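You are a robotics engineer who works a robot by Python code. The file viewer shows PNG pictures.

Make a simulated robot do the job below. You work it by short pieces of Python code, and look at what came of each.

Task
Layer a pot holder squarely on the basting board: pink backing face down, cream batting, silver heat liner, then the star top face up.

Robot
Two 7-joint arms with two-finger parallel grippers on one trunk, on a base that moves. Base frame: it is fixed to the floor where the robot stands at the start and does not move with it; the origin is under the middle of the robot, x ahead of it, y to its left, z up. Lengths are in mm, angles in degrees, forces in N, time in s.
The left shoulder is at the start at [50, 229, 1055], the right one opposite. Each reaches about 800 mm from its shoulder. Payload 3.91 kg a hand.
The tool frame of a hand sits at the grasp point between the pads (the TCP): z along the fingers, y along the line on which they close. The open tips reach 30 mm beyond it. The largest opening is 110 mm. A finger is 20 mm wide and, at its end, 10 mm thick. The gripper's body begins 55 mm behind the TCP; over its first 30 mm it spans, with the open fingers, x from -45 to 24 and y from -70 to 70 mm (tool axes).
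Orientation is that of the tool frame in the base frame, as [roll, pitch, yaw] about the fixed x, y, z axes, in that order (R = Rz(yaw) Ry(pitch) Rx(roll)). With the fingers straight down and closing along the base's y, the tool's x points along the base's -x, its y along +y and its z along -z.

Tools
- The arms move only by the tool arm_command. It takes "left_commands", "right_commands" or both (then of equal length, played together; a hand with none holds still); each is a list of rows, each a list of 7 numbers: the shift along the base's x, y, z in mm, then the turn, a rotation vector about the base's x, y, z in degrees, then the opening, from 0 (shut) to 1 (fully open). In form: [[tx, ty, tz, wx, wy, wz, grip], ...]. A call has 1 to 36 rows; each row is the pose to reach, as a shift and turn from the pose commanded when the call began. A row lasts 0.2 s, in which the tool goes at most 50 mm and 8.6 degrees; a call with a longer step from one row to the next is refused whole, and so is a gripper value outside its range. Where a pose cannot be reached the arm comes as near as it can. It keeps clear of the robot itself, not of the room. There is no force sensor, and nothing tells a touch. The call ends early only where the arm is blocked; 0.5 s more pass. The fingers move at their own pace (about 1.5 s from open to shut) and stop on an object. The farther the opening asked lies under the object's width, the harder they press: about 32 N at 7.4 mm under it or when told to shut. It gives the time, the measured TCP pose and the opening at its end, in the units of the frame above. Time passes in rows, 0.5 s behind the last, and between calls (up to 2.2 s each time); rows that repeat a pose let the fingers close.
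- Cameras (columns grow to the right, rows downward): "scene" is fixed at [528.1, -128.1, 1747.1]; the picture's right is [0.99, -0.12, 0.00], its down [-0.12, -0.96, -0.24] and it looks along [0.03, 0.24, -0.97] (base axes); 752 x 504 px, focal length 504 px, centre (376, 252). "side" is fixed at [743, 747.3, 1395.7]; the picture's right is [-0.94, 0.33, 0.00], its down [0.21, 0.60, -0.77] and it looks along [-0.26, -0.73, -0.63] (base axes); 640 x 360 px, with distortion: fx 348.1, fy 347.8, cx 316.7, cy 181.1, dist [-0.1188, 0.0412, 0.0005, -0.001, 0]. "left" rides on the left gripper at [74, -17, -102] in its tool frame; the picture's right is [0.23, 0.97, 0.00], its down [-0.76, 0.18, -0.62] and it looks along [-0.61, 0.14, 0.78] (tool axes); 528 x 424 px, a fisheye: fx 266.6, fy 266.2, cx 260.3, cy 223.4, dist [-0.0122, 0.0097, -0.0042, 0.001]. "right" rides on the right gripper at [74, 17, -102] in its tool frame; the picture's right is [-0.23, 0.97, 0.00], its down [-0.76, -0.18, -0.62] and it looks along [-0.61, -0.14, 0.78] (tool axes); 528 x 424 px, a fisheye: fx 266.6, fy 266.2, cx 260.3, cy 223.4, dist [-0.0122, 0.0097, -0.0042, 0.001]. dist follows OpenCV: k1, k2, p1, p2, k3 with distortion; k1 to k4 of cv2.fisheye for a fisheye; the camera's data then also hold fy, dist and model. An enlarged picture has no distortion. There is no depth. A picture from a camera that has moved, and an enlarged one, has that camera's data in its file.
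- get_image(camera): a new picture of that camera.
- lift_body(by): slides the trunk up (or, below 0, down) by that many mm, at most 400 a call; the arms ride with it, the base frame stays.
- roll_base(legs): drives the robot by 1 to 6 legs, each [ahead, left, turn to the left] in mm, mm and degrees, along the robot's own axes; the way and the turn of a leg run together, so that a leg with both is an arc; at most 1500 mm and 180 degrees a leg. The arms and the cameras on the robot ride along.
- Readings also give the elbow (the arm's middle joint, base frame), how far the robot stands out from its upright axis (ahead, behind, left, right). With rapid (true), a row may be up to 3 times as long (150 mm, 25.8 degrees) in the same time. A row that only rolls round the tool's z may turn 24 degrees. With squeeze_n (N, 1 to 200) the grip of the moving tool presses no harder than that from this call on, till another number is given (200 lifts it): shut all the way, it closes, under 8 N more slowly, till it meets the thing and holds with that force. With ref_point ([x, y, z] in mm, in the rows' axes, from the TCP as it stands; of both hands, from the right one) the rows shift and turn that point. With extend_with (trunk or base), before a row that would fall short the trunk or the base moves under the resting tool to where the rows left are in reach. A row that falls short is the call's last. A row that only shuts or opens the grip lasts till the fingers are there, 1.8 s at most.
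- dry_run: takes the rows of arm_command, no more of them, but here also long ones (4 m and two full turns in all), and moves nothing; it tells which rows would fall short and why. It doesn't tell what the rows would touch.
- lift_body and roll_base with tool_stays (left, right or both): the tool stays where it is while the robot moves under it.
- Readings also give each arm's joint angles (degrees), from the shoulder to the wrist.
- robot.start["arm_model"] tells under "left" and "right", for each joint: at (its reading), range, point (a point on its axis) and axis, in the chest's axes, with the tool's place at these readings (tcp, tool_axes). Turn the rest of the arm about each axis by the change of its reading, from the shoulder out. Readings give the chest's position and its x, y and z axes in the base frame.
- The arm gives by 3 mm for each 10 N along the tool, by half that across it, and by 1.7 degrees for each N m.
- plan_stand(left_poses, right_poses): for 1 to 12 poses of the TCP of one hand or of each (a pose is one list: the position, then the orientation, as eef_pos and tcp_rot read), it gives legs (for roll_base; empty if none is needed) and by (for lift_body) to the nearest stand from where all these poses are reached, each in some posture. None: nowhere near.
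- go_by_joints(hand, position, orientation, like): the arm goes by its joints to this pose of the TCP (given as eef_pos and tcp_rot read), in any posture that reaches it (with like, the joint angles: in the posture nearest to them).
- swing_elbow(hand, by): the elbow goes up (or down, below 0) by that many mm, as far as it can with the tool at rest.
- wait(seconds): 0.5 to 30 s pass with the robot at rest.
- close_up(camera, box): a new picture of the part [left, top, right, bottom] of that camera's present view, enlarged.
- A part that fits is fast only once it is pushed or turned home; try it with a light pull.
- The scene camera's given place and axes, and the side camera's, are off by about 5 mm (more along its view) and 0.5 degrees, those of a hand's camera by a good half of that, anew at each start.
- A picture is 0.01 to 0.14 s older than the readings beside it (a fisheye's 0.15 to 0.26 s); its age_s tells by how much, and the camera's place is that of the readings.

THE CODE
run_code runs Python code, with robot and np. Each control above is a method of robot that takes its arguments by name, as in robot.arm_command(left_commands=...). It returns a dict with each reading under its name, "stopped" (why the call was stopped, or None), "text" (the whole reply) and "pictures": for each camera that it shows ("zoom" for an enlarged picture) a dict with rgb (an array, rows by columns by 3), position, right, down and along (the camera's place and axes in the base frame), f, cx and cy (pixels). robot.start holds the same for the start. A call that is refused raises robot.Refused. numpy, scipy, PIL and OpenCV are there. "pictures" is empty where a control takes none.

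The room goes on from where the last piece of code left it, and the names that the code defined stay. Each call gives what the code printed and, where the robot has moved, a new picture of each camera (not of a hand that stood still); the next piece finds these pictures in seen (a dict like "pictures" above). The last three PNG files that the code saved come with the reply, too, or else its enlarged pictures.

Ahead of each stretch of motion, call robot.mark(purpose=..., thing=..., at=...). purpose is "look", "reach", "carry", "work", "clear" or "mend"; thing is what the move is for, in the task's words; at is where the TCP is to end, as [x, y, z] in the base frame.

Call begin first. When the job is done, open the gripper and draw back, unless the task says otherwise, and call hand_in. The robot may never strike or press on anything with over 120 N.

Request:
begin()

```text
The code runs in /workdir/runs/start0.
clock: 0.0
left_eef_pos: [419.6, 251.2, 1073.9]
left_tcp_rot: [180.0, 0.0, -180.0]
left_finger_gap: 110.0
left_joint angles: [109.7, 51.1, -77.1, 99.5, -71.6, 115.2, -126.0]
left_elbow: [245.8, 457.4, 1128.5]
right_eef_pos: [338.0, -98.6, 1078.6]
right_tcp_rot: [-180.0, 0.0, -179.9]
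right_finger_gap: 109.8
right_joint angles: [104.4, 29.5, -64.1, 110.3, -64.6, 115.2, -90.5]
right_elbow: [320.2, -366.4, 1133.7]
trunk travel left (down, up): [-275.0, 228.0]
robot x, y, heading: [-1.2, 0.5, 0.1]
stands out: [467.0, 295.0, 526.0, 433.0]
chest position: [0.2, -0.6, 1053.5]
chest axes: [[1.0, 0.0, 0.0], [0.0, 1.0, 0.0], [0.0, 0.0, 1.0]]
at 0 s; pictures: scene, right, left, side
```

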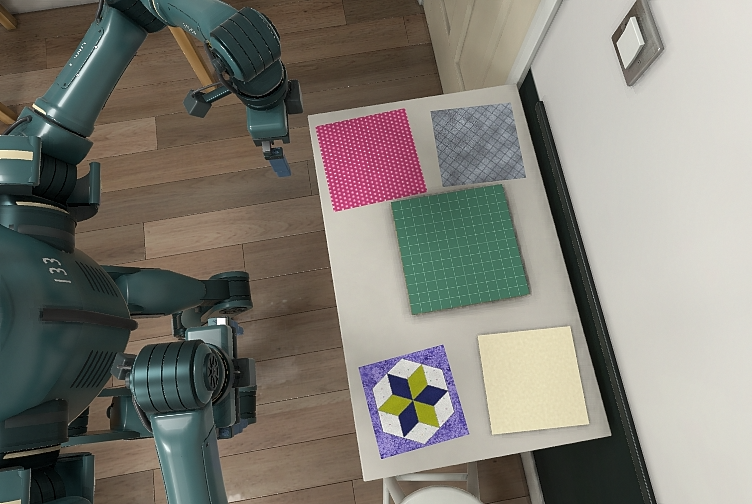

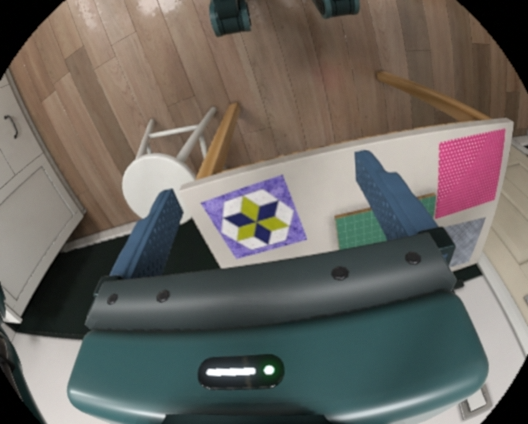

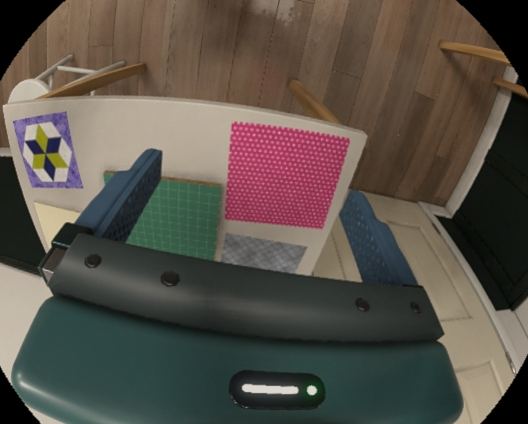

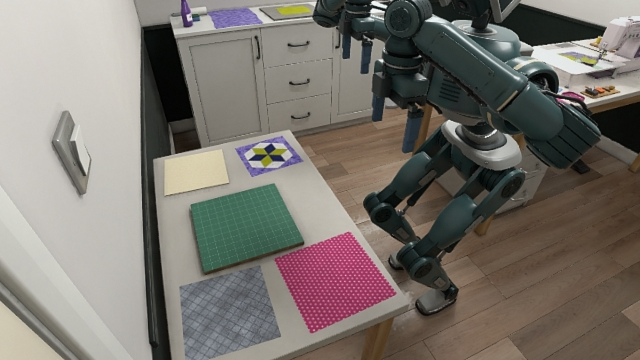

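```python
import numpy as np, cv2
from PIL import Image
print(robot.start.keys())
print(robot.start['text'])
print(robot.start['arm_model'])
for k,v in robot.start['pictures'].items():
    print(k,{a:b for a,b in v.items() if a!='rgb'})
Z={}
Z['pink']=robot.close_up(camera='scene',box=[300,85,450,225])['pictures']['zoom']
Z['silver']=robot.close_up(camera='scene',box=[410,80,550,210])['pictures']['zoom']
Z['board']=robot.close_up(camera='scene',box=[375,170,545,330])['pictures']['zoom']
for k,v in Z.items():
    print(k,v['rgb'].shape,{a:b for a,b in v.items() if a!='rgb'})
```

```text
dict_keys(['stopped', 'text', 'clock', 'left_eef_pos', 'left_tcp_rot', 'left_finger_gap', 'left_joint angles', 'left_elbow', 'right_eef_pos', 'right_tcp_rot', 'right_finger_gap', 'right_joint angles', 'right_elbow', 'trunk travel left (down, up)', 'robot x, y, heading', 'stands out', 'chest position', 'chest axes', 'pictures', 'arm_model'])
clock: 0.0
left_eef_pos: [419.6, 251.2, 1073.9]
left_tcp_rot: [180.0, 0.0, -180.0]
left_finger_gap: 110.0
left_joint angles: [109.7, 51.1, -77.1, 99.5, -71.6, 115.2, -126.0]
left_elbow: [245.8, 457.4, 1128.5]
right_eef_pos: [338.0, -98.6, 1078.6]
right_tcp_rot: [-180.0, 0.0, -179.9]
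right_finger_gap: 109.8
right_joint angles: [104.4, 29.5, -64.1, 110.3, -64.6, 115.2, -90.5]
right_elbow: [320.2, -366.4, 1133.7]
trunk travel left (down, up): [-275.0, 228.0]
robot x, y, heading: [-1.2, 0.5, 0.1]
stands out: [467.0, 295.0, 526.0, 433.0]
chest position: [0.2, -0.6, 1053.5]
chest axes: [[1.0, 0.0, 0.0], [0.0, 1.0, 0.0], [0.0, 0.0, 1.0]]
{'left': {'at': [109.74, 51.12, -77.09, 99.49, -71.58, 115.16, -125.97], 'range': [[-66.0, 170.0], [-23.0, 147.0], [-147.0, 147.0], [2.0, 144.0], [-164.0, 164.0], [-115.0, 115.0], [-172.0, 172.0]], 'point': [[50.0, 164.6, 0.0], [50.0, 229.0, 0.0], [104.9, 301.4, 19.7], [245.9, 458.1, 75.1], [310.8, 401.2, 121.6], [419.5, 251.9, 208.3], [419.5, 251.9, 153.3]], 'axis': [[0.0, -1.0, 0.0], [-0.3377, 0.0, 0.9412], [-0.5909, -0.7784, -0.212], [0.4929, -0.1402, -0.8587], [-0.5326, 0.7319, -0.4252], [0.8086, 0.5884, 0.0001], [-0.0001, -0.0001, 1.0]], 'slides': [False, False, False, False, False, False, False], 'tcp': [419.5, 251.9, 18.3], 'tool_axes': [[-1.0, -0.0013, -0.0001], [-0.0013, 1.0, 0.0001], [0.0001, 0.0001, -1.0]]}, 'right': {'at': [104.38, 29.51, -64.08, 110.3, -64.61, 115.16, -90.51], 'range': [[-66.0, 170.0], [-23.0, 147.0], [-147.0, 147.0], [2.0, 144.0], [-164.0, 164.0], [-115.0, 115.0], [-172.0, 172.0]], 'point': [[50.0, -164.6, 0.0], [50.0, -229.0, 0.0], [128.4, -274.8, 20.1], [317.7, -366.0, 77.7], [336.6, -283.0, 126.3], [338.2, -98.4, 213.0], [338.2, -98.4, 158.0]], 'axis': [[0.0, -1.0, 0.0], [0.2483, 0.0, -0.9687], [0.843, -0.4926, 0.2161], [-0.4319, -0.3804, 0.8177], [0.0082, 0.905, 0.4254], [-1.0, 0.0089, 0.0004], [-0.0004, 0.0002, -1.0]], 'slides': [False, False, False, False, False, False, False], 'tcp': [338.2, -98.3, 23.0], 'tool_axes': [[-1.0, -0.0001, 0.0004], [-0.0001, 1.0, 0.0002], [-0.0004, 0.0002,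 -1.0]]}}
scene {'position': array([ 528.1, -128.1, 1747.1]), 'right': array([ 0.9929, -0.1191,  0.    ]), 'down': array([-0.1156, -0.9636, -0.2412]), 'along': array([ 0.0287,  0.2395, -0.9705]), 'f': 503.9, 'cx': 376.0, 'cy': 252.0, 'age_s': 0.094}
right {'position': array([ 265. ,  -81.8, 1180.2]), 'right': array([ 2.276e-01,  9.738e-01, -3.000e-04]), 'down': array([ 0.7623, -0.1779,  0.6223]), 'along': array([ 0.6058, -0.1418, -0.7828]), 'f': 266.6, 'cx': 260.3, 'cy': 223.4, 'fy': 266.2, 'dist': array([-0.0122,  0.0097, -0.0042,  0.001 ]), 'model': 'fisheye', 'age_s': 0.178}
left {'position': array([ 344.4,  233.4, 1174.9]), 'right': array([-2.281e-01,  9.736e-01,  4.000e-04]), 'down': array([0.762 , 0.1783, 0.6226]), 'along': array([ 0.6061,  0.1424, -0.7826]), 'f': 266.6, 'cx': 260.3, 'cy': 223.4, 'fy': 266.2, 'dist': array([-0.0122,  0.0097, -0.0042,  0.001 ]), 'model': 'fisheye', 'age_s': 0.208}
side {'position': array([ 743. ,  747.3, 1395.7]), 'right': array([-0.9436,  0.3311,  0.    ]), 'down': array([ 0.2099,  0.5983, -0.7733]), 'along': array([-0.256 , -0.7297, -0.634 ]), 'f': 348.1, 'cx': 316.7, 'cy': 181.1, 'fy': 347.8, 'dist': array([-0.1188,  0.0412,  0.0005, -0.001 ,  0.    ]), 'model': 'radial', 'age_s': 0.086}
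pink (504, 752, 3) {'position': array([ 528.1, -128.1, 1747.1]), 'right': array([ 0.9929, -0.1191,  0.    ]), 'down': array([-0.1156, -0.9636, -0.2412]), 'along': array([ 0.0287,  0.2395, -0.9705]), 'f': 1814.0, 'cx': 379.6, 'cy': 601.2, 'age_s': 0.094}
silver (504, 752, 3) {'position': array([ 528.1, -128.1, 1747.1]), 'right': array([ 0.9929, -0.1191,  0.    ]), 'down': array([-0.1156, -0.9636, -0.2412]), 'along': array([ 0.0287,  0.2395, -0.9705]), 'f': 1953.5, 'cx': -27.2, 'cy': 666.8, 'age_s': 0.094}
board (504, 752, 3) {'position': array([ 528.1, -128.1, 1747.1]), 'right': array([ 0.9929, -0.1191,  0.    ]), 'down': array([-0.1156, -0.9636, -0.2412]), 'along': array([ 0.0287,  0.2395, -0.9705]), 'f': 1587.2, 'cx': 111.4, 'cy': 258.3, 'age_s': 0.094}
at 0 s; pictures: 002_zoom.png, 003_zoom.png, 004_zoom.png
```

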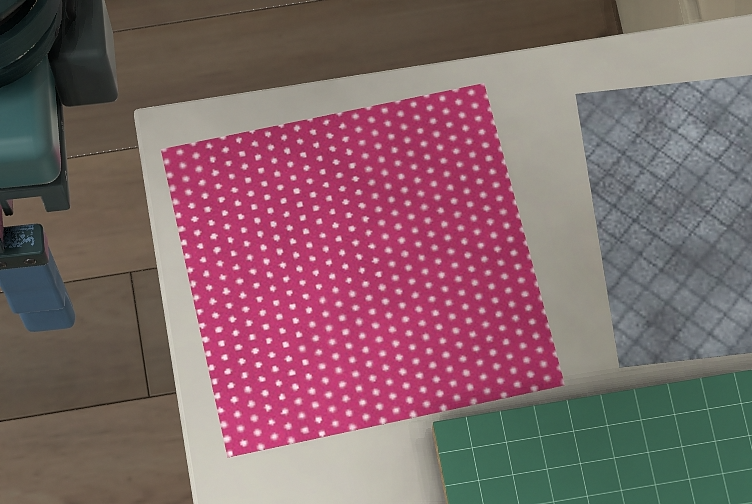

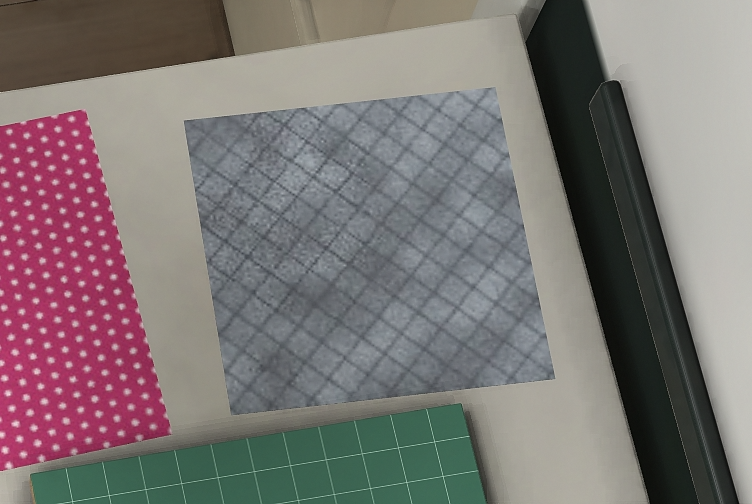

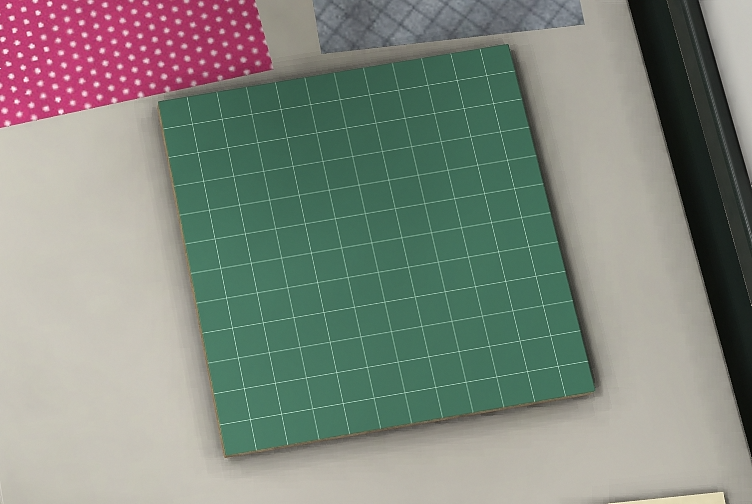

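```python
Z['star']=robot.close_up(camera='scene',box=[340,330,490,475])['pictures']['zoom']
Z['cream']=robot.close_up(camera='scene',box=[465,310,615,450])['pictures']['zoom']
Z['s_all']=robot.close_up(camera='side',box=[140,120,420,360])['pictures']['zoom']
```

```text
at 0 s; pictures: 005_zoom.png, 006_zoom.png, 007_zoom.png
```

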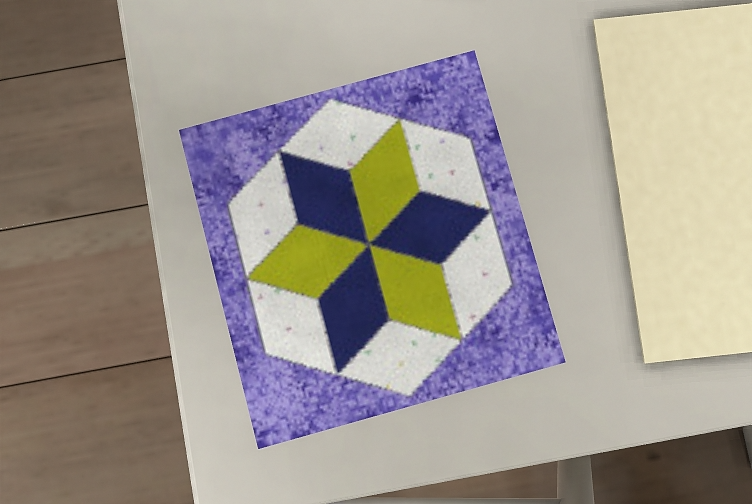

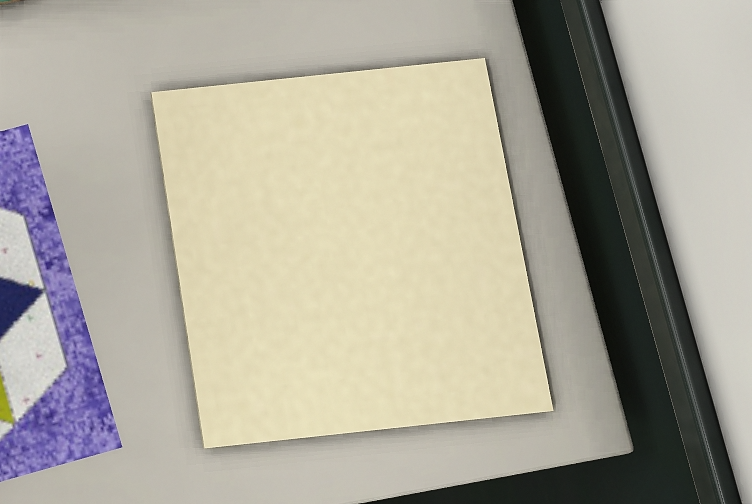

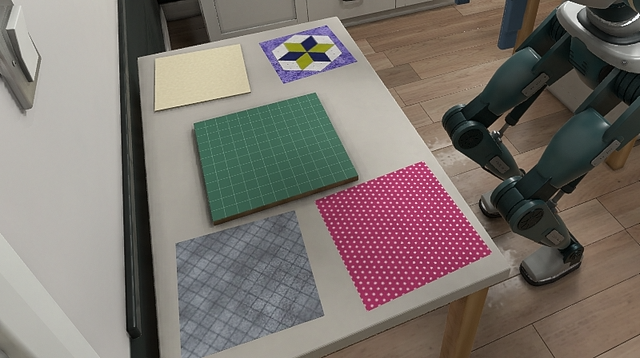

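```python
Z['s_far']=robot.close_up(camera='side',box=[150,120,320,210])['pictures']['zoom']
Z['s_board']=robot.close_up(camera='side',box=[175,175,320,285])['pictures']['zoom']
Z['s_pink']=robot.close_up(camera='side',box=[260,220,420,345])['pictures']['zoom']
```

```text
at 0 s; pictures: 008_zoom.png, 009_zoom.png, 010_zoom.png
```

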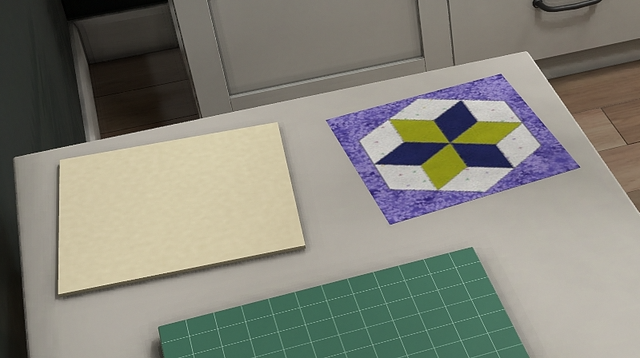

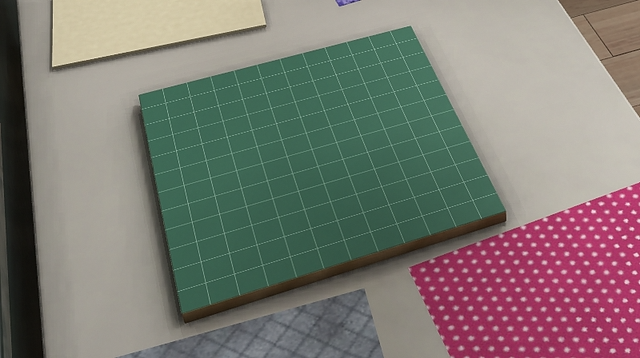

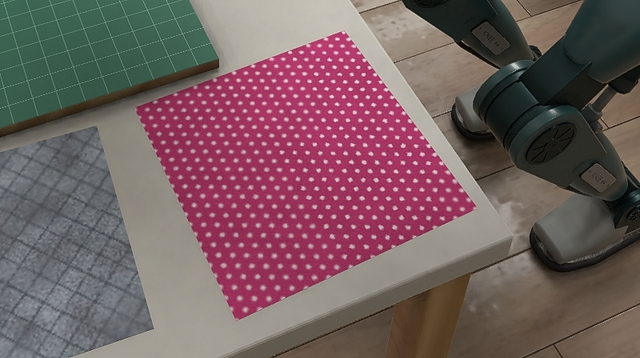

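```python
Z['s_silver']=robot.close_up(camera='side',box=[165,255,300,360])['pictures']['zoom']
def ray(c,u,v):
    f=c['f']; fy=c.get('fy',f)
    x=(u-c['cx'])/f; y=(v-c['cy'])/fy
    m=c.get('model')
    if m=='fisheye':
        td=np.hypot(x,y); k=c['dist']; t=td
        for _ in range(20):
            t=td/(1+k[0]*t**2+k[1]*t**4+k[2]*t**6+k[3]*t**8)
        s=np.sin(t)/td if td>1e-9 else 1
        d=x*s*c['right']+y*s*c['down']+np.cos(t)*c['along']
    else:
        if m=='radial':
            p=cv2.undistortPoints(np.array([[[u,v]]],float),np.array([[f,0,c['cx']],[0,fy,c['cy']],[0,0,1]]),np.array(c['dist']))[0,0]
            x,y=p
        d=x*c['right']+y*c['down']+c['along']
    return np.array(c['position'],float),d/np.linalg.norm(d)
def proj(c,P):
    q=np.array(P,float)-c['position']
    x,y,z=q@c['right'],q@c['down'],q@c['along']
    f=c['f']; fy=c.get('fy',f); m=c.get('model')
    if m=='fisheye':
        r=np.hypot(x,y); t=np.arctan2(r,z); k=c['dist']
        td=t*(1+k[0]*t**2+k[1]*t**4+k[2]*t**6+k[3]*t**8)
        return np.array([c['cx']+f*td*x/r,c['cy']+fy*td*y/r])
    x/=z;y/=z
    if m=='radial':
        k1,k2,p1,p2,k3=c['dist']; r2=x*x+y*y; s=1+k1*r2+k2*r2**2+k3*r2**3
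        x,y=x*s+2*p1*x*y+p2*(r2+2*x*x), y*s+p1*(r2+2*y*y)+2*p2*x*y
    return np.array([c['cx']+f*x,c['cy']+fy*y])
def onz(c,u,v,z):
    o,d=ray(c,u,v); return o+d*(z-o[2])/d[2]
def tri(*rs):
    A=np.zeros((3,3));b=np.zeros(3)
    for o,d in rs:
        M=np.eye(3)-np.outer(d,d);A+=M;b+=M@o
    p=np.linalg.solve(A,b)
    return p,[np.linalg.norm(np.cross(p-o,d)) for o,d in rs]
np.set_printoptions(precision=1,suppress=True,linewidth=150)
obs={
'pink':(('pink',[(162,150),(485,84),(564,385),(229,458)]),('s_pink',[(476,208),(236,320),(136,107),(346,30)])),
'board':(('board',[(159,101),(508,44),(595,389),(225,456)]),('s_board',[(506,210),(182,314),(139,95),(412,26)])),
'star':(('star',[(179,130),(474,50),(565,362),(258,449)]),('s_far',[(580,167),(390,224),(326,120),(500,73)])),
'cream':(('cream',[(152,92),(485,58),(553,410),(204,448)]),('s_far',[(305,245),(58,293),(60,160),(277,123)])),
}
for k,((a,pa),(b,pb)) in obs.items():
    P=[]
    for p,q in zip(pa,pb):
        X,e=tri(ray(Z[a],*p),ray(Z[b],*q)); print(k,X,np.round(e,1)); P.append(X)
    P=np.array(P); print('  sides',np.linalg.norm(P-np.roll(P,1,0),axis=1))
```

```text
pink [454.1 415.7 749.8] [7. 7.]
pink [653.7 436.3 747.3] [7. 7.]
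pink [674.2 235.9 748.7] [6. 6.]
pink [474.5 215.7 749.7] [7.3 7.3]
  sides [201.1 200.7 201.4 200.8]
board [595.  218.6 761.6] [6.1 6.1]
board [831.6 230.5 758.1] [4.6 4.6]
board [844.7  -4.4 760.5] [3.8 3.8]
board [607.5 -17.5 759.7] [5. 5.]
  sides [236.4 237.  235.3 237.6]
star [ 492.2 -104.6  749.5] [4.3 4.3]
star [661.5 -81.2 749.7] [4.2 4.2]
star [ 686.  -251.   748.8] [3.5 3.5]
star [ 516.8 -274.6  749.4] [3.1 3.1]
  sides [171.8 170.9 171.6 170.8]
cream [730.6 -72.7 753.2] [4.1 4.1]
cream [914.5 -76.7 753.5] [3. 3.]
cream [ 911.9 -259.6  752.5] [2.7 2.7]
cream [ 728.2 -256.3  751.6] [3. 3.]
  sides [183.7 183.9 183.  183.8]
at 0 s; pictures: 011_zoom.png
```

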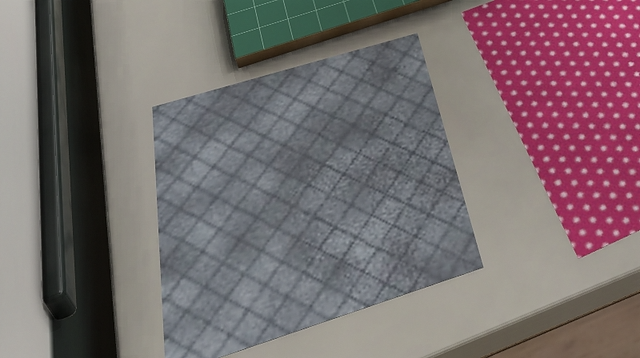

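```python
Z['l_pink']=robot.close_up(camera='left',box=[210,105,370,245])['pictures']['zoom']
Z['l_star']=robot.close_up(camera='left',box=[5,95,120,205])['pictures']['zoom']
Z['r_star']=robot.close_up(camera='right',box=[175,160,330,275])['pictures']['zoom']
for k in ['l_pink','l_star','r_star']:
    v=Z[k];print(k,v['rgb'].shape,{a:b for a,b in v.items() if a!='rgb'})
```

```text
l_pink (528, 528, 3) {'position': array([ 344.4,  233.4, 1174.9]), 'right': array([-0.2,  1. ,  0. ]), 'down': array([0.8, 0.2, 0.6]), 'along': array([ 0.6,  0.1, -0.8]), 'f': 778.4, 'cx': 159.8, 'cy': 429.0, 'age_s': 0.208}
l_star (528, 528, 3) {'position': array([ 344.4,  233.4, 1174.9]), 'right': array([-0.2,  1. ,  0. ]), 'down': array([0.8, 0.2, 0.6]), 'along': array([ 0.6,  0.1, -0.8]), 'f': 488.2, 'cx': 812.8, 'cy': 487.2, 'age_s': 0.208}
r_star (528, 528, 3) {'position': array([ 265. ,  -81.8, 1180.2]), 'right': array([ 0.2,  1. , -0. ]), 'down': array([ 0.8, -0.2,  0.6]), 'along': array([ 0.6, -0.1, -0.8]), 'f': 862.2, 'cx': 292.0, 'cy': 284.8, 'age_s': 0.178}
at 0 s; pictures: 012_zoom.png, 013_zoom.png, 014_zoom.png
```

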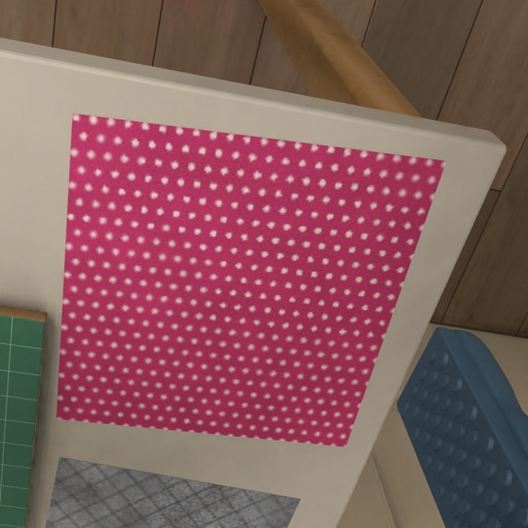

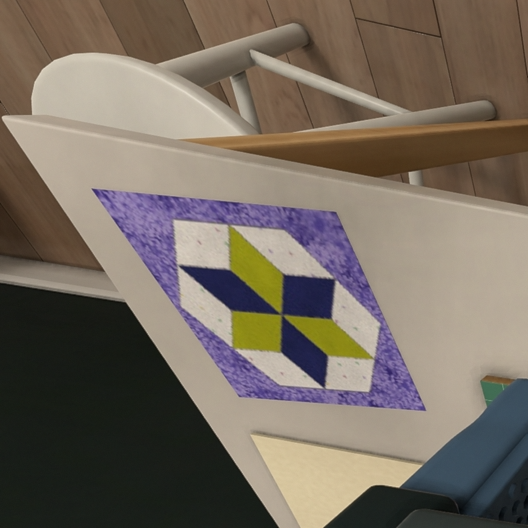

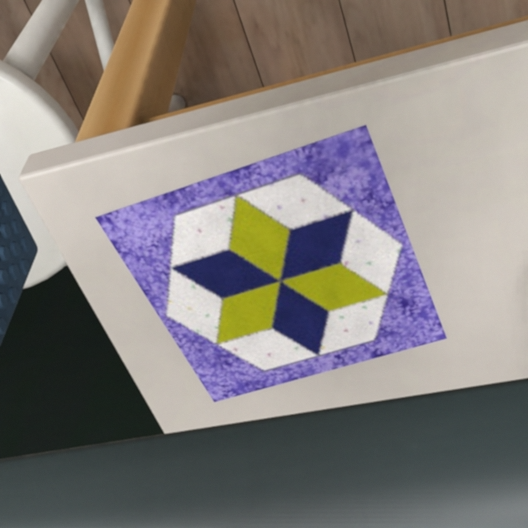

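```python
Z['r_pink']=robot.close_up(camera='right',box=[410,110,525,245])['pictures']['zoom']
Z['l_board']=robot.close_up(camera='left',box=[90,135,240,275])['pictures']['zoom']
Z['r_board']=robot.close_up(camera='right',box=[320,135,450,260])['pictures']['zoom']
```

```text
at 0 s; pictures: 015_zoom.png, 016_zoom.png, 017_zoom.png
```

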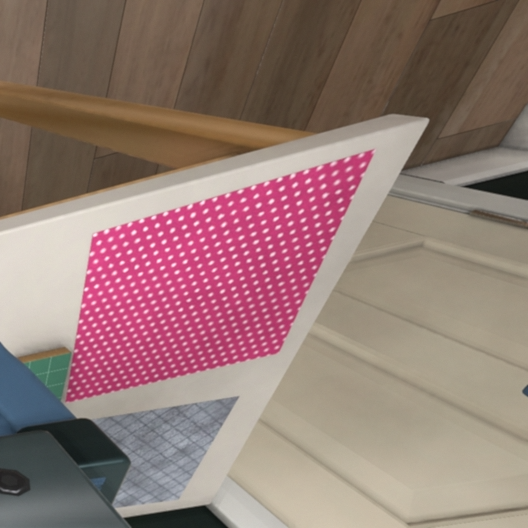

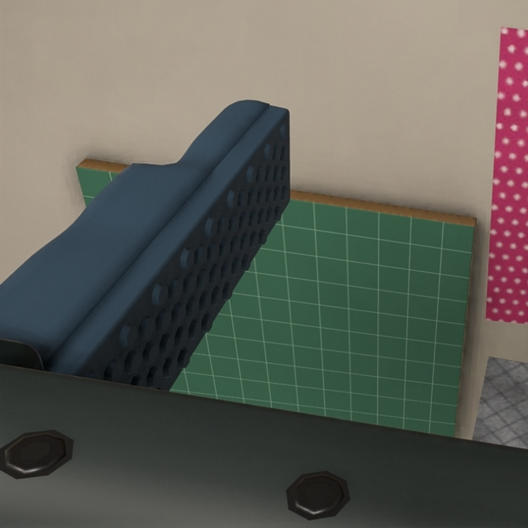

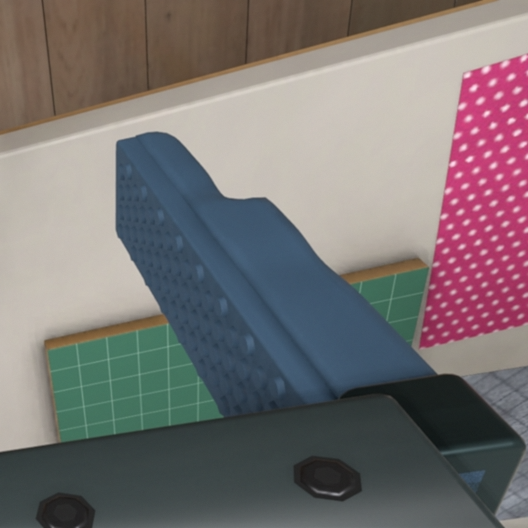

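```python
Z['fingL']=robot.close_up(camera='scene',box=[225,90,325,190])['pictures']['zoom']
Z['s_fingL']=robot.close_up(camera='side',box=[345,60,455,165])['pictures']['zoom']
Z['s_fingR']=robot.close_up(camera='side',box=[310,0,410,90])['pictures']['zoom']
```

```text
at 0 s; pictures: 018_zoom.png, 019_zoom.png, 020_zoom.png
```

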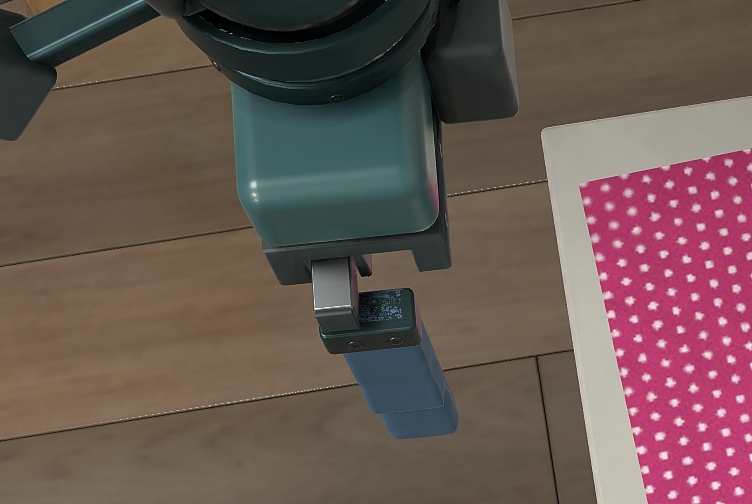

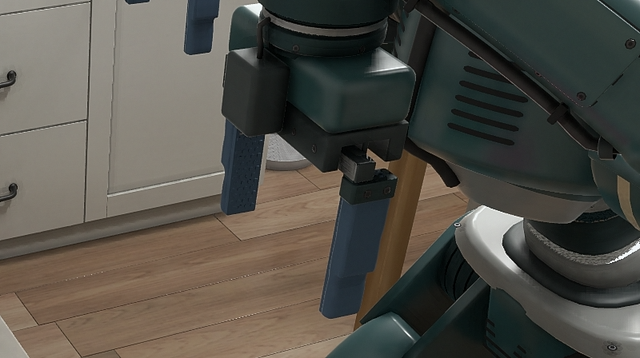

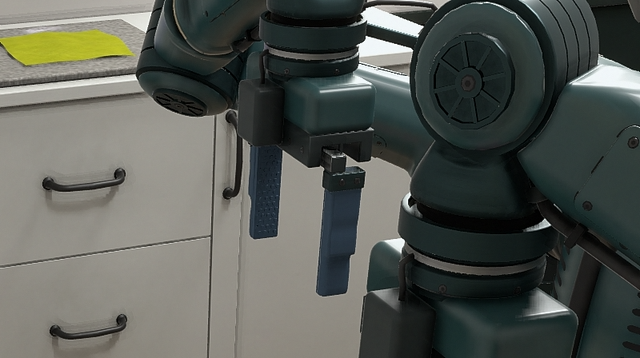

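```python
from scipy.spatial.transform import Rotation as Rot
from scipy.optimize import least_squares
from scipy.ndimage import map_coordinates, gaussian_filter
def fit_edge(img,p,q,w=4,t0=.08,t1=.92,n=60):
    p=np.array(p,float);q=np.array(q,float);d=(q-p)/np.linalg.norm(q-p);nn=np.array([-d[1],d[0]])
    s=np.arange(-w,w+.01,.25);pts=[]
    for t in np.linspace(t0,t1,n):
        c=p+t*(q-p);xy=c[None]+s[:,None]*nn[None]
        pr=np.stack([map_coordinates(img[...,k],[xy[:,1],xy[:,0]],order=1,mode='nearest') for k in range(3)],1)
        g=np.linalg.norm(np.gradient(pr,axis=0),axis=1);i=g.argmax()
        m=(np.abs(s-s[i])<=1.25);ww=g[m]**2
        pts.append(c+nn*(ww@s[m])/(ww.sum()+1e-9))
    pts=np.array(pts);a=(pts-p)@d;b=(pts-p)@nn;W=np.ones(len(a))
    for _ in range(15):
        k=np.polyfit(a,b,1,w=W);r=b-np.polyval(k,a);W=1/np.sqrt(1+(r/.3)**2)
    L=np.linalg.norm(q-p)
    return p+nn*k[1], q+nn*np.polyval(k,L)
def isect(l1,l2):
    a,b=l1;c,d=l2
    t=np.linalg.solve(np.stack([b-a,c-d],1),c-a);return a+t[0]*(b-a)
def refine(c,cs,w=4):
    img=gaussian_filter(c['rgb'].astype(float),(.7,.7,0))
    ls=[fit_edge(img,cs[i],cs[(i+1)%4],w) for i in range(4)]
    return np.array([isect(ls[i-1],ls[i]) for i in range(4)])
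# corner order: (-x,+y),(+x,+y),(+x,-y),(-x,-y)
O=[]
def add(obj,pic,cam,cs,ref=True,sig=.6):
    if ref:
        r=refine(Z[pic],cs,3); 
        if np.abs(r-np.array(cs)).max()>2.5: print('moved',obj,pic,r-np.array(cs))
        cs=r
    for i,p in enumerate(cs):
        if p is not None: O.append((obj,i,pic,cam,np.array(p,float)+.5,sig if ref else 1.2))
for k,((a,pa),(b,pb)) in obs.items():
    add(k,a,'scene',pa); add(k,b,'side',pb)
add('silver','silver','scene',[(184,120),(495,87),(554,379),(231,415)])
add('silver','s_silver','side',[(483,267),None,(153,107),(417,34)],ref=False)
add('pink','l_pink','left',[(446,161),(347,446),(56,418),(73,113)])
add('pink','r_pink','right',[(375,149),(280,353),(65,402),(92,234)])
add('star','l_star','left',[(336,211),(426,410),(240,397),(91,188)])
add('star','r_star','right',[(366,124),(446,338),(214,402),(95,217)])
add('board','l_board','left',[(474,226),None,None,(76,166)],ref=False)
add('board','r_board','right',[(429,267),None,None,(47,349)],ref=False)
add('silver','l_pink','left',[(300,498),None,None,(61,457)],ref=False)
add('cream','l_star','left',[None,None,None,(250,434)],ref=False)
def toolR(r): return Rot.from_euler('xyz',r,degrees=True).as_matrix()
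S=robot.start
def tp(h,p,S=S): return np.array(S[h+'_eef_pos'])+toolR(S[h+'_tcp_rot'])@np.array(p,float)
F=[('s_fingL','side',(240.5,212.5),tp('left',[0,-55,30]),2),('s_fingL','side',(340,315.5),tp('left',[0,64,29]),3),
('s_fingR','side',(265,237.5),tp('right',[0,-55,30]),2),('s_fingR','side',(333,294.5),tp('right',[0,64,29]),3),
('fingL','scene',(425,436),tp('left',[0,-64,29]),4),
('l_board','left',(289,110),tp('left',[10,-55,30]),5),('l_board','left',(290,200),tp('left',[-10,-55,30]),5),
('r_board','right',(117,142),tp('right',[10,55,30]),5),('r_board','right',(116,232),tp('right',[-10,55,30]),5)]
cams=['scene','side','left','right'];objs=['pink','cream','silver','star','board']
def corr(c,e):
    # e: shift (right,down,along) mm, rotvec deg, in camera axes
    A=np.stack([c['right'],c['down'],c['along']],1)
    B=A@Rot.from_rotvec(np.radians(e[3:])).as_matrix()
    d=dict(c);d['position']=c['position']+A@e[:3];d['right'],d['down'],d['along']=B.T
    return d
def sq(cx,cy,th,L,z):
    t=np.radians(th);R=np.array([[np.cos(t),-np.sin(t)],[np.sin(t),np.cos(t)]])
    c=np.array([[-1,1],[1,1],[1,-1],[-1,-1]])*L/2@R.T+[cx,cy]
    return np.c_[c,np.full(4,z)]
def unpack(x):
    E={c:x[6*i:6*i+6] for i,c in enumerate(cams)}
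    Q={o:x[24+5*i:29+5*i] for i,o in enumerate(objs)}
    return E,Q
def res(x):
    E,Q=unpack(x);r=[]
    for o,i,pic,cam,p,s in O: r+=list((proj(corr(Z[pic],E[cam]),sq(*Q[o])[i])-p)/s)
    for pic,cam,p,P,s in F: r+=list((proj(corr(Z[pic],E[cam]),P)-np.array(p)-.5)/s)
    for c in cams:
        k=1 if c in('scene','side') else .55
        r+=list(E[c]/(k*np.array([3.5,3.5,6,.35,.35,.35])))
    r+=[(Q['pink'][4]-Q['star'][4])/.3,(Q['pink'][4]-Q['silver'][4])/.5]
    return np.array(r)
x0=np.r_[np.zeros(24),564,326,6,200,749, 821,-166,-1,183,753, 800,330,0,180,749, 589,-178,8,171,749, 720,107,3,236,760]
sol=least_squares(res,x0,loss='soft_l1')
E,Q=unpack(sol.x)
np.set_printoptions(precision=2)
print(E);print(Q);r=res(sol.x);print(np.sqrt((r**2).mean()));print(r[2*len(O):2*len(O)+2*len(F)])
cov=np.linalg.inv(sol.jac.T@sol.jac);print(np.sqrt(np.diag(cov))[24:].reshape(5,5))
print([(o[0],o[1],o[2],r[2*i:2*i+2]) for i,o in enumerate(O) if np.abs(r[2*i:2*i+2]).max()>2])
sc=corr(S['pictures']['scene'],E['scene'])
for p in [(308,115),(516,85),(611,436),(364,481)]: print(onz(sc,*p,Q['pink'][4]))
```

```text
{'scene': array([-5.22, -6.02, -3.4 ,  0.2 , -0.13, -0.34]), 'side': array([-4.42,  1.04, -0.37,  0.29,  0.13, -0.02]), 'left': array([ 2.27,  1.85,  0.12,  0.17,  0.13, -0.12]), 'right': array([-1.44, -0.2 , -7.15, -0.28, -0.27, -0.21])}
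{'pink': array([562.17, 330.97,   6.31, 200.14, 760.08]), 'cream': array([ 817.91, -155.73,   -0.71,  182.35,  764.18]), 'silver': array([794.38, 339.33,   0.28, 178.19, 759.91]), 'star': array([ 587.98, -168.97,    8.28,  170.31,  759.97]), 'board': array([716.93, 114.49,   3.38, 234.71, 771.41])}
0.5000054813380947
[-0.06  0.09  0.52 -0.74 -0.12  0.09  0.01 -0.43 -0.45 -0.59  0.41  0.03  0.32  0.93 -0.51 -0.43 -0.31  0.26]
[[1.03 1.02 0.14 0.76 1.34]
 [1.66 1.69 0.15 0.71 1.43]
 [1.73 1.33 0.15 0.71 1.39]
 [1.03 1.43 0.14 0.66 1.35]
 [1.3  1.02 0.14 0.89 1.33]]
[]
[438.48 448.82 760.08]
[902.05 470.02 760.08]
[ 945.05 -273.58  760.08]
[ 480.75 -298.78  760.08]
at 0 s; pictures: none, as the robot has not moved
```

```python
def Rtool(hand,yaw,tilt=0):
    # fingers down, closing along the direction yaw; camera on the inner side; tilt>0: fingers point ahead
    base=toolR([180,0,180])
    return Rot.from_euler('z',yaw,degrees=True).as_matrix()@Rot.from_euler('y',-tilt,degrees=True).as_matrix()@Rot.from_euler('z',90 if hand=='left' else -90,degrees=True).as_matrix()@base
def eul(R): return list(Rot.from_matrix(R).as_euler('xyz',degrees=True))
def pose(h,p,yaw,tilt=0): return [float(a) for a in list(p)+eul(Rtool(h,yaw,tilt))]
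print(Rtool('left',0,20),Rtool('right',0,20))
Lp=[pose('left',[645,340,788],6),pose('left',[730,339,788],0),pose('left',[780,118,1000],3,15),pose('left',[650,110,805],3),pose('left',[800,339,980],0,15)]
Rp=[pose('right',[760,-155,788],0),pose('right',[525,-178,788],8),pose('right',[780,118,1000],3,15),pose('right',[650,110,805],3),pose('right',[800,-155,980],0,15)]
r=robot.plan_stand(left_poses=Lp,right_poses=Rp);print(r['text'])
Z['legs']=robot.close_up(camera='side',box=[330,110,560,330])['pictures']['zoom']
Z['legs2']=robot.close_up(camera='scene',box=[60,220,300,450])['pictures']['zoom']
```

```text
[[-0.   -0.94  0.34]
 [-1.    0.    0.  ]
 [-0.   -0.34 -0.94]] [[-0.    0.94  0.34]
 [ 1.    0.    0.  ]
 [-0.    0.34 -0.94]]
legs: [[225.0, 75.0, 0.0]]
by: 0.0
at 0 s; pictures: scene, side, 022_zoom.png, 023_zoom.png
```

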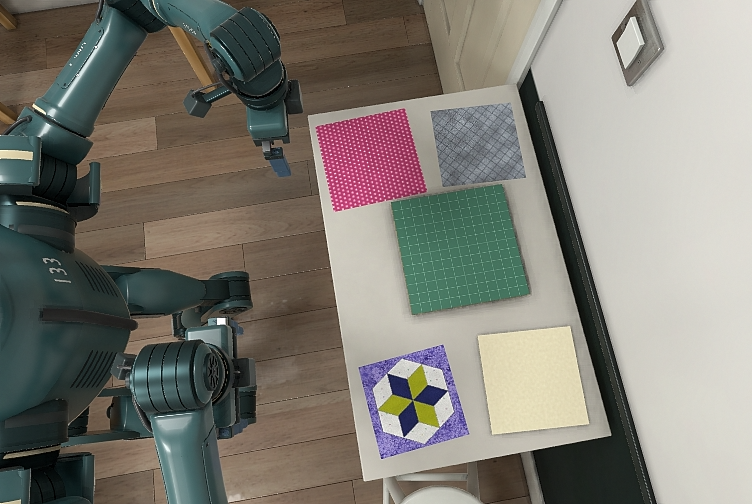

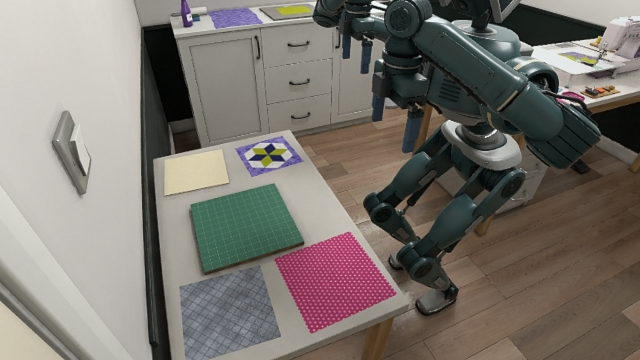

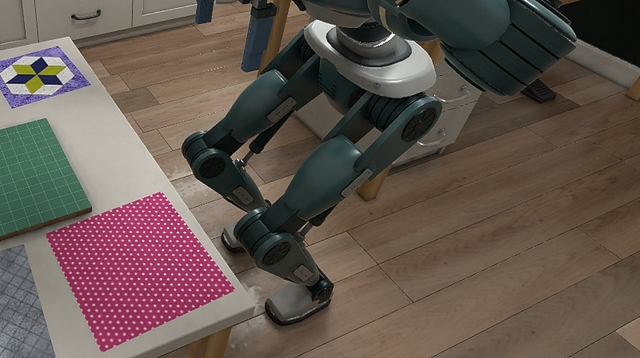

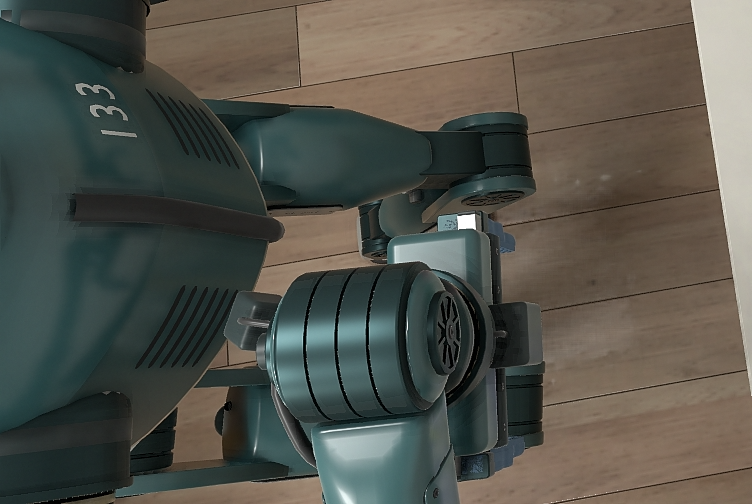

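```python
print(tri(ray(corr(Z['legs2'],E['scene']),530,150),ray(corr(Z['legs'],E['side']),243,235)))
AM=S['arm_model']
def fk(h,q):
    m=AM[h];R=np.eye(3);t=np.zeros(3);pts=[]
    for i in range(7):
        a=np.array(m['axis'][i]);a=a/np.linalg.norm(a);p=np.array(m['point'][i])
        pts.append(R@p+t)
        Ri=Rot.from_rotvec(a*np.radians(q[i]-m['at'][i])).as_matrix()
        t=t+R@(p-Ri@p);R=R@Ri
    return R@np.array(m['tcp'])+t,R@np.array(m['tool_axes']).T,pts
def ik(h,P,R,base,q0,z0=1053.5):
    Rb=Rot.from_euler('z',base[2],degrees=True).as_matrix()
    Pl=Rb.T@(np.array(P)-[base[0],base[1],z0]);Rl=Rb.T@R
    rg=np.array(AM[h]['range'])
    def f(q):
        p,r,_=fk(h,q)
        return np.r_[p-Pl,300*Rot.from_matrix(r@Rl.T).as_rotvec(),0.02*(q-q0)]
    s=least_squares(f,np.clip(q0,rg[:,0]+2.1,rg[:,1]-2.1),bounds=(rg[:,0]+2,rg[:,1]-2))
    return s.x,np.linalg.norm(s.fun[:6])
np.set_printoptions(precision=0)
for base in [(230,90,0),(255,90,0)]:
  print(base)
  for h,ps in (('left',Lp),('right',Rp)):
    q=np.array(AM[h]['at'])
    for p in ps:
        q,e=ik(h,p[:3],toolR(p[3:]),base,q);print(h,np.array(p[:3]),q,round(e,1),fk(h,q)[2][3]+[base[0],base[1],1053.5])
np.set_printoptions(precision=2)
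```

```text
(array([221.93, 143.09, 449.7 ]), [np.float64(0.47579195012297826), np.float64(0.47579195012308606)])
(230, 90, 0)
left [645. 340. 788.] [  78.   58.  -90.  112. -100.   83.  -29.] 0.0 [ 457.  572. 1016.]
left [730. 339. 788.] [ 80.  47. -89.  91. -97.  84. -46.] 0.0 [ 502.  532. 1013.]
left [ 780.  118. 1000.] [101.  13. -83.  74. -96.  96. -26.] 0.0 [ 580.  367. 1117.]
left [650. 110. 805.] [ 82.  19. -91.  98. -98.  87.  -7.] 0.0 [ 577.  401. 1012.]
left [800. 339. 980.] [ 98.  43. -83.  83. -95.  92. -50.] 0.0 [ 518.  515. 1091.]
right [ 760. -155.  788.] [  77.   42.  -83.   82. -100.   87.  -50.] 0.0 [ 518. -332.  999.]
right [ 525. -178.  788.] [  70.   75.  -87.  137. -105.   83.  -35.] 0.0 [ 373. -434. 1021.]
right [ 780.  118. 1000.] [100.   3. -79.  66. -99.  96. -31.] 0.0 [ 586. -137. 1109.]
right [650. 110. 805.] [  80.   12.  -89.   93. -100.   90.  -12.] 0.0 [ 583. -183. 1000.]
right [ 800. -155.  980.] [ 96.  42. -79.  83. -97.  94. -50.] 0.0 [ 522. -332. 1082.]
(255, 90, 0)
left [645. 340. 788.] [  78.   61.  -90.  118. -101.   83.  -26.] 0.0 [ 469.  580. 1017.]
left [730. 339. 788.] [ 79.  50. -89.  98. -98.  84. -42.] 0.0 [ 514.  545. 1014.]
left [ 780.  118. 1000.] [102.  15. -82.  81. -95.  97. -21.] 0.0 [ 603.  379. 1117.]
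left [650. 110. 805.] [ 82.  20. -92. 104. -98.  87.  -3.] 0.0 [ 600.  406. 1012.]
left [800. 339. 980.] [ 98.  46. -82.  90. -95.  93. -47.] 0.0 [ 531.  530. 1089.]
right [ 760. -155.  788.] [  75.   46.  -82.   89. -100.   87.  -47.] 0.0 [ 529. -347.  998.]
right [ 525. -178.  788.] [  69.   78.  -87.  142. -107.   82.  -33.] 0.8 [ 383. -438. 1024.]
right [ 780.  118. 1000.] [ 99.   6. -79.  73. -98.  98. -26.] 0.0 [ 611. -149. 1107.]
right [650. 110. 805.] [  79.   13.  -89.   98. -101.   90.   -8.] 0.0 [ 606. -187.  996.]
right [ 800. -155.  980.] [ 95.  45. -77.  90. -97.  96. -46.] 0.0 [ 535. -346. 1078.]
at 0 s; pictures: none, as the robot has not moved
```

```python
robot.mark(purpose='reach',thing='pink backing',at=[650,341,1074])
st=robot.roll_base(legs=[[230,90,0]]);print(st['text'])
```

```text
clock: 1.9
left_eef_pos: [643.6, 341.9, 1073.9]
left_tcp_rot: [180.0, 0.0, -180.0]
left_finger_gap: 110.0
left_joint angles: [109.7, 51.1, -77.1, 99.5, -71.6, 115.2, -126.0]
left_elbow: [467.1, 545.0, 1130.6]
right_eef_pos: [562.4, -8.8, 1078.0]
right_tcp_rot: [-180.0, 0.0, -179.9]
right_finger_gap: 109.8
right_joint angles: [104.4, 29.5, -64.1, 110.3, -64.6, 115.2, -90.5]
right_elbow: [543.7, -275.4, 1133.2]
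trunk travel left (down, up): [-275.0, 228.0]
robot x, y, heading: [222.7, 90.3, -0.1]
stands out: [467.0, 295.0, 526.0, 433.0]
chest position: [223.8, 88.2, 1054.2]
chest axes: [[1.0, 0.0, 0.0002], [0.0, 1.0, 0.0], [-0.0002, 0.0, 1.0]]
at 2 s; pictures: scene, right, left, side
```

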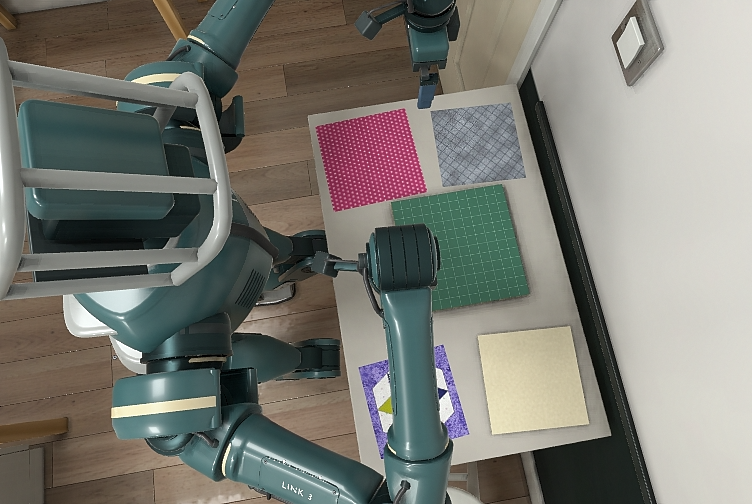

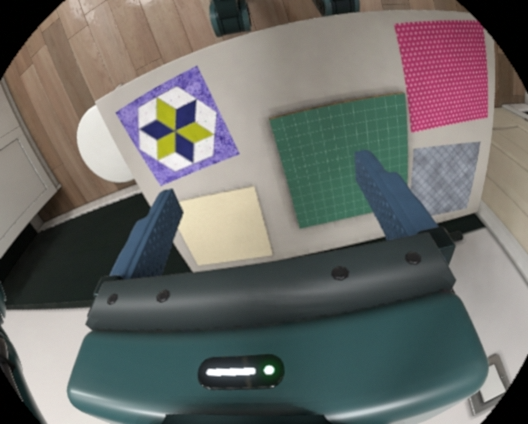

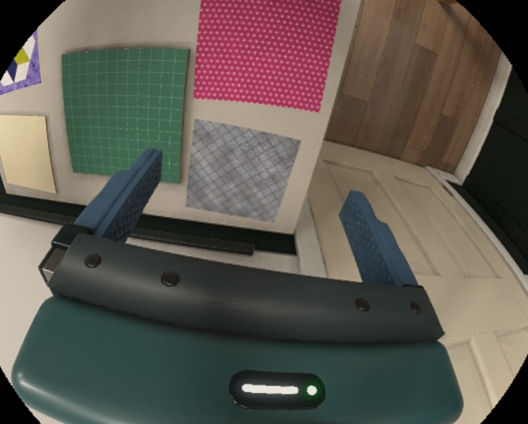

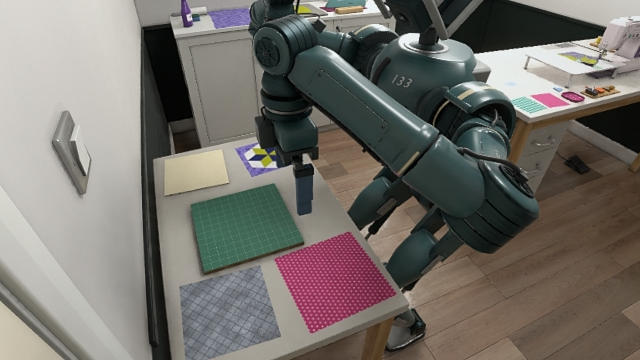

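```python
def zoom_on(cam,pts,pad=12):
    c=corr(seen[cam],E[cam]);uv=np.array([proj(c,p) for p in pts]);H,W=c['rgb'].shape[:2]
    b=[max(0,int(uv[:,0].min()-pad)),max(0,int(uv[:,1].min()-pad)),min(W,int(uv[:,0].max()+pad)),min(H,int(uv[:,1].max()+pad))]
    return robot.close_up(camera=cam,box=b)['pictures']['zoom']
tiles=[]
for cam,o in [('right','pink'),('right','silver'),('right','star'),('right','board'),('left','silver'),('left','board')]:
    k='b_'+cam+o;Z[k]=zoom_on(cam,sq(*Q[o]));c=corr(Z[k],E[cam])
    pr=np.array([proj(c,p)-.5 for p in sq(*Q[o])]);rf=refine(Z[k],pr,6);rf=refine(Z[k],rf,2.5)
    print(k,(rf-pr).ravel());Z[k]['rf']=rf
    im=Z[k]['rgb'].copy()
    for p in rf: cv2.circle(im,tuple(np.round(p).astype(int)),4,(255,0,0),1)
    tiles.append(im)
Image.fromarray(np.vstack([np.hstack(tiles[:3]),np.hstack(tiles[3:])])).save('t.png')
```

```text
b_rightpink [ 1.29 -3.15  0.94 -2.08  0.47 -2.24  0.06 -2.12]
b_rightsilver [ 2.12 -3.78  1.7  -1.82 -1.41 -1.46  0.32 -3.56]
b_rightstar [-1.15 -3.62 -0.66 -2.85 -0.57 -2.61 -0.56 -3.09]
b_rightboard [ 0.23 -3.93  0.5  -1.87 -3.99 -1.16 -4.94 -2.19]
b_leftsilver [ 0.58  1.85  0.38  2.96 -0.59  3.2  -0.63  1.45]
b_leftboard [ 4.22  2.51  2.93  2.66 -1.17  1.86 -2.65 -2.  ]
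at 2 s; pictures: t.png
```

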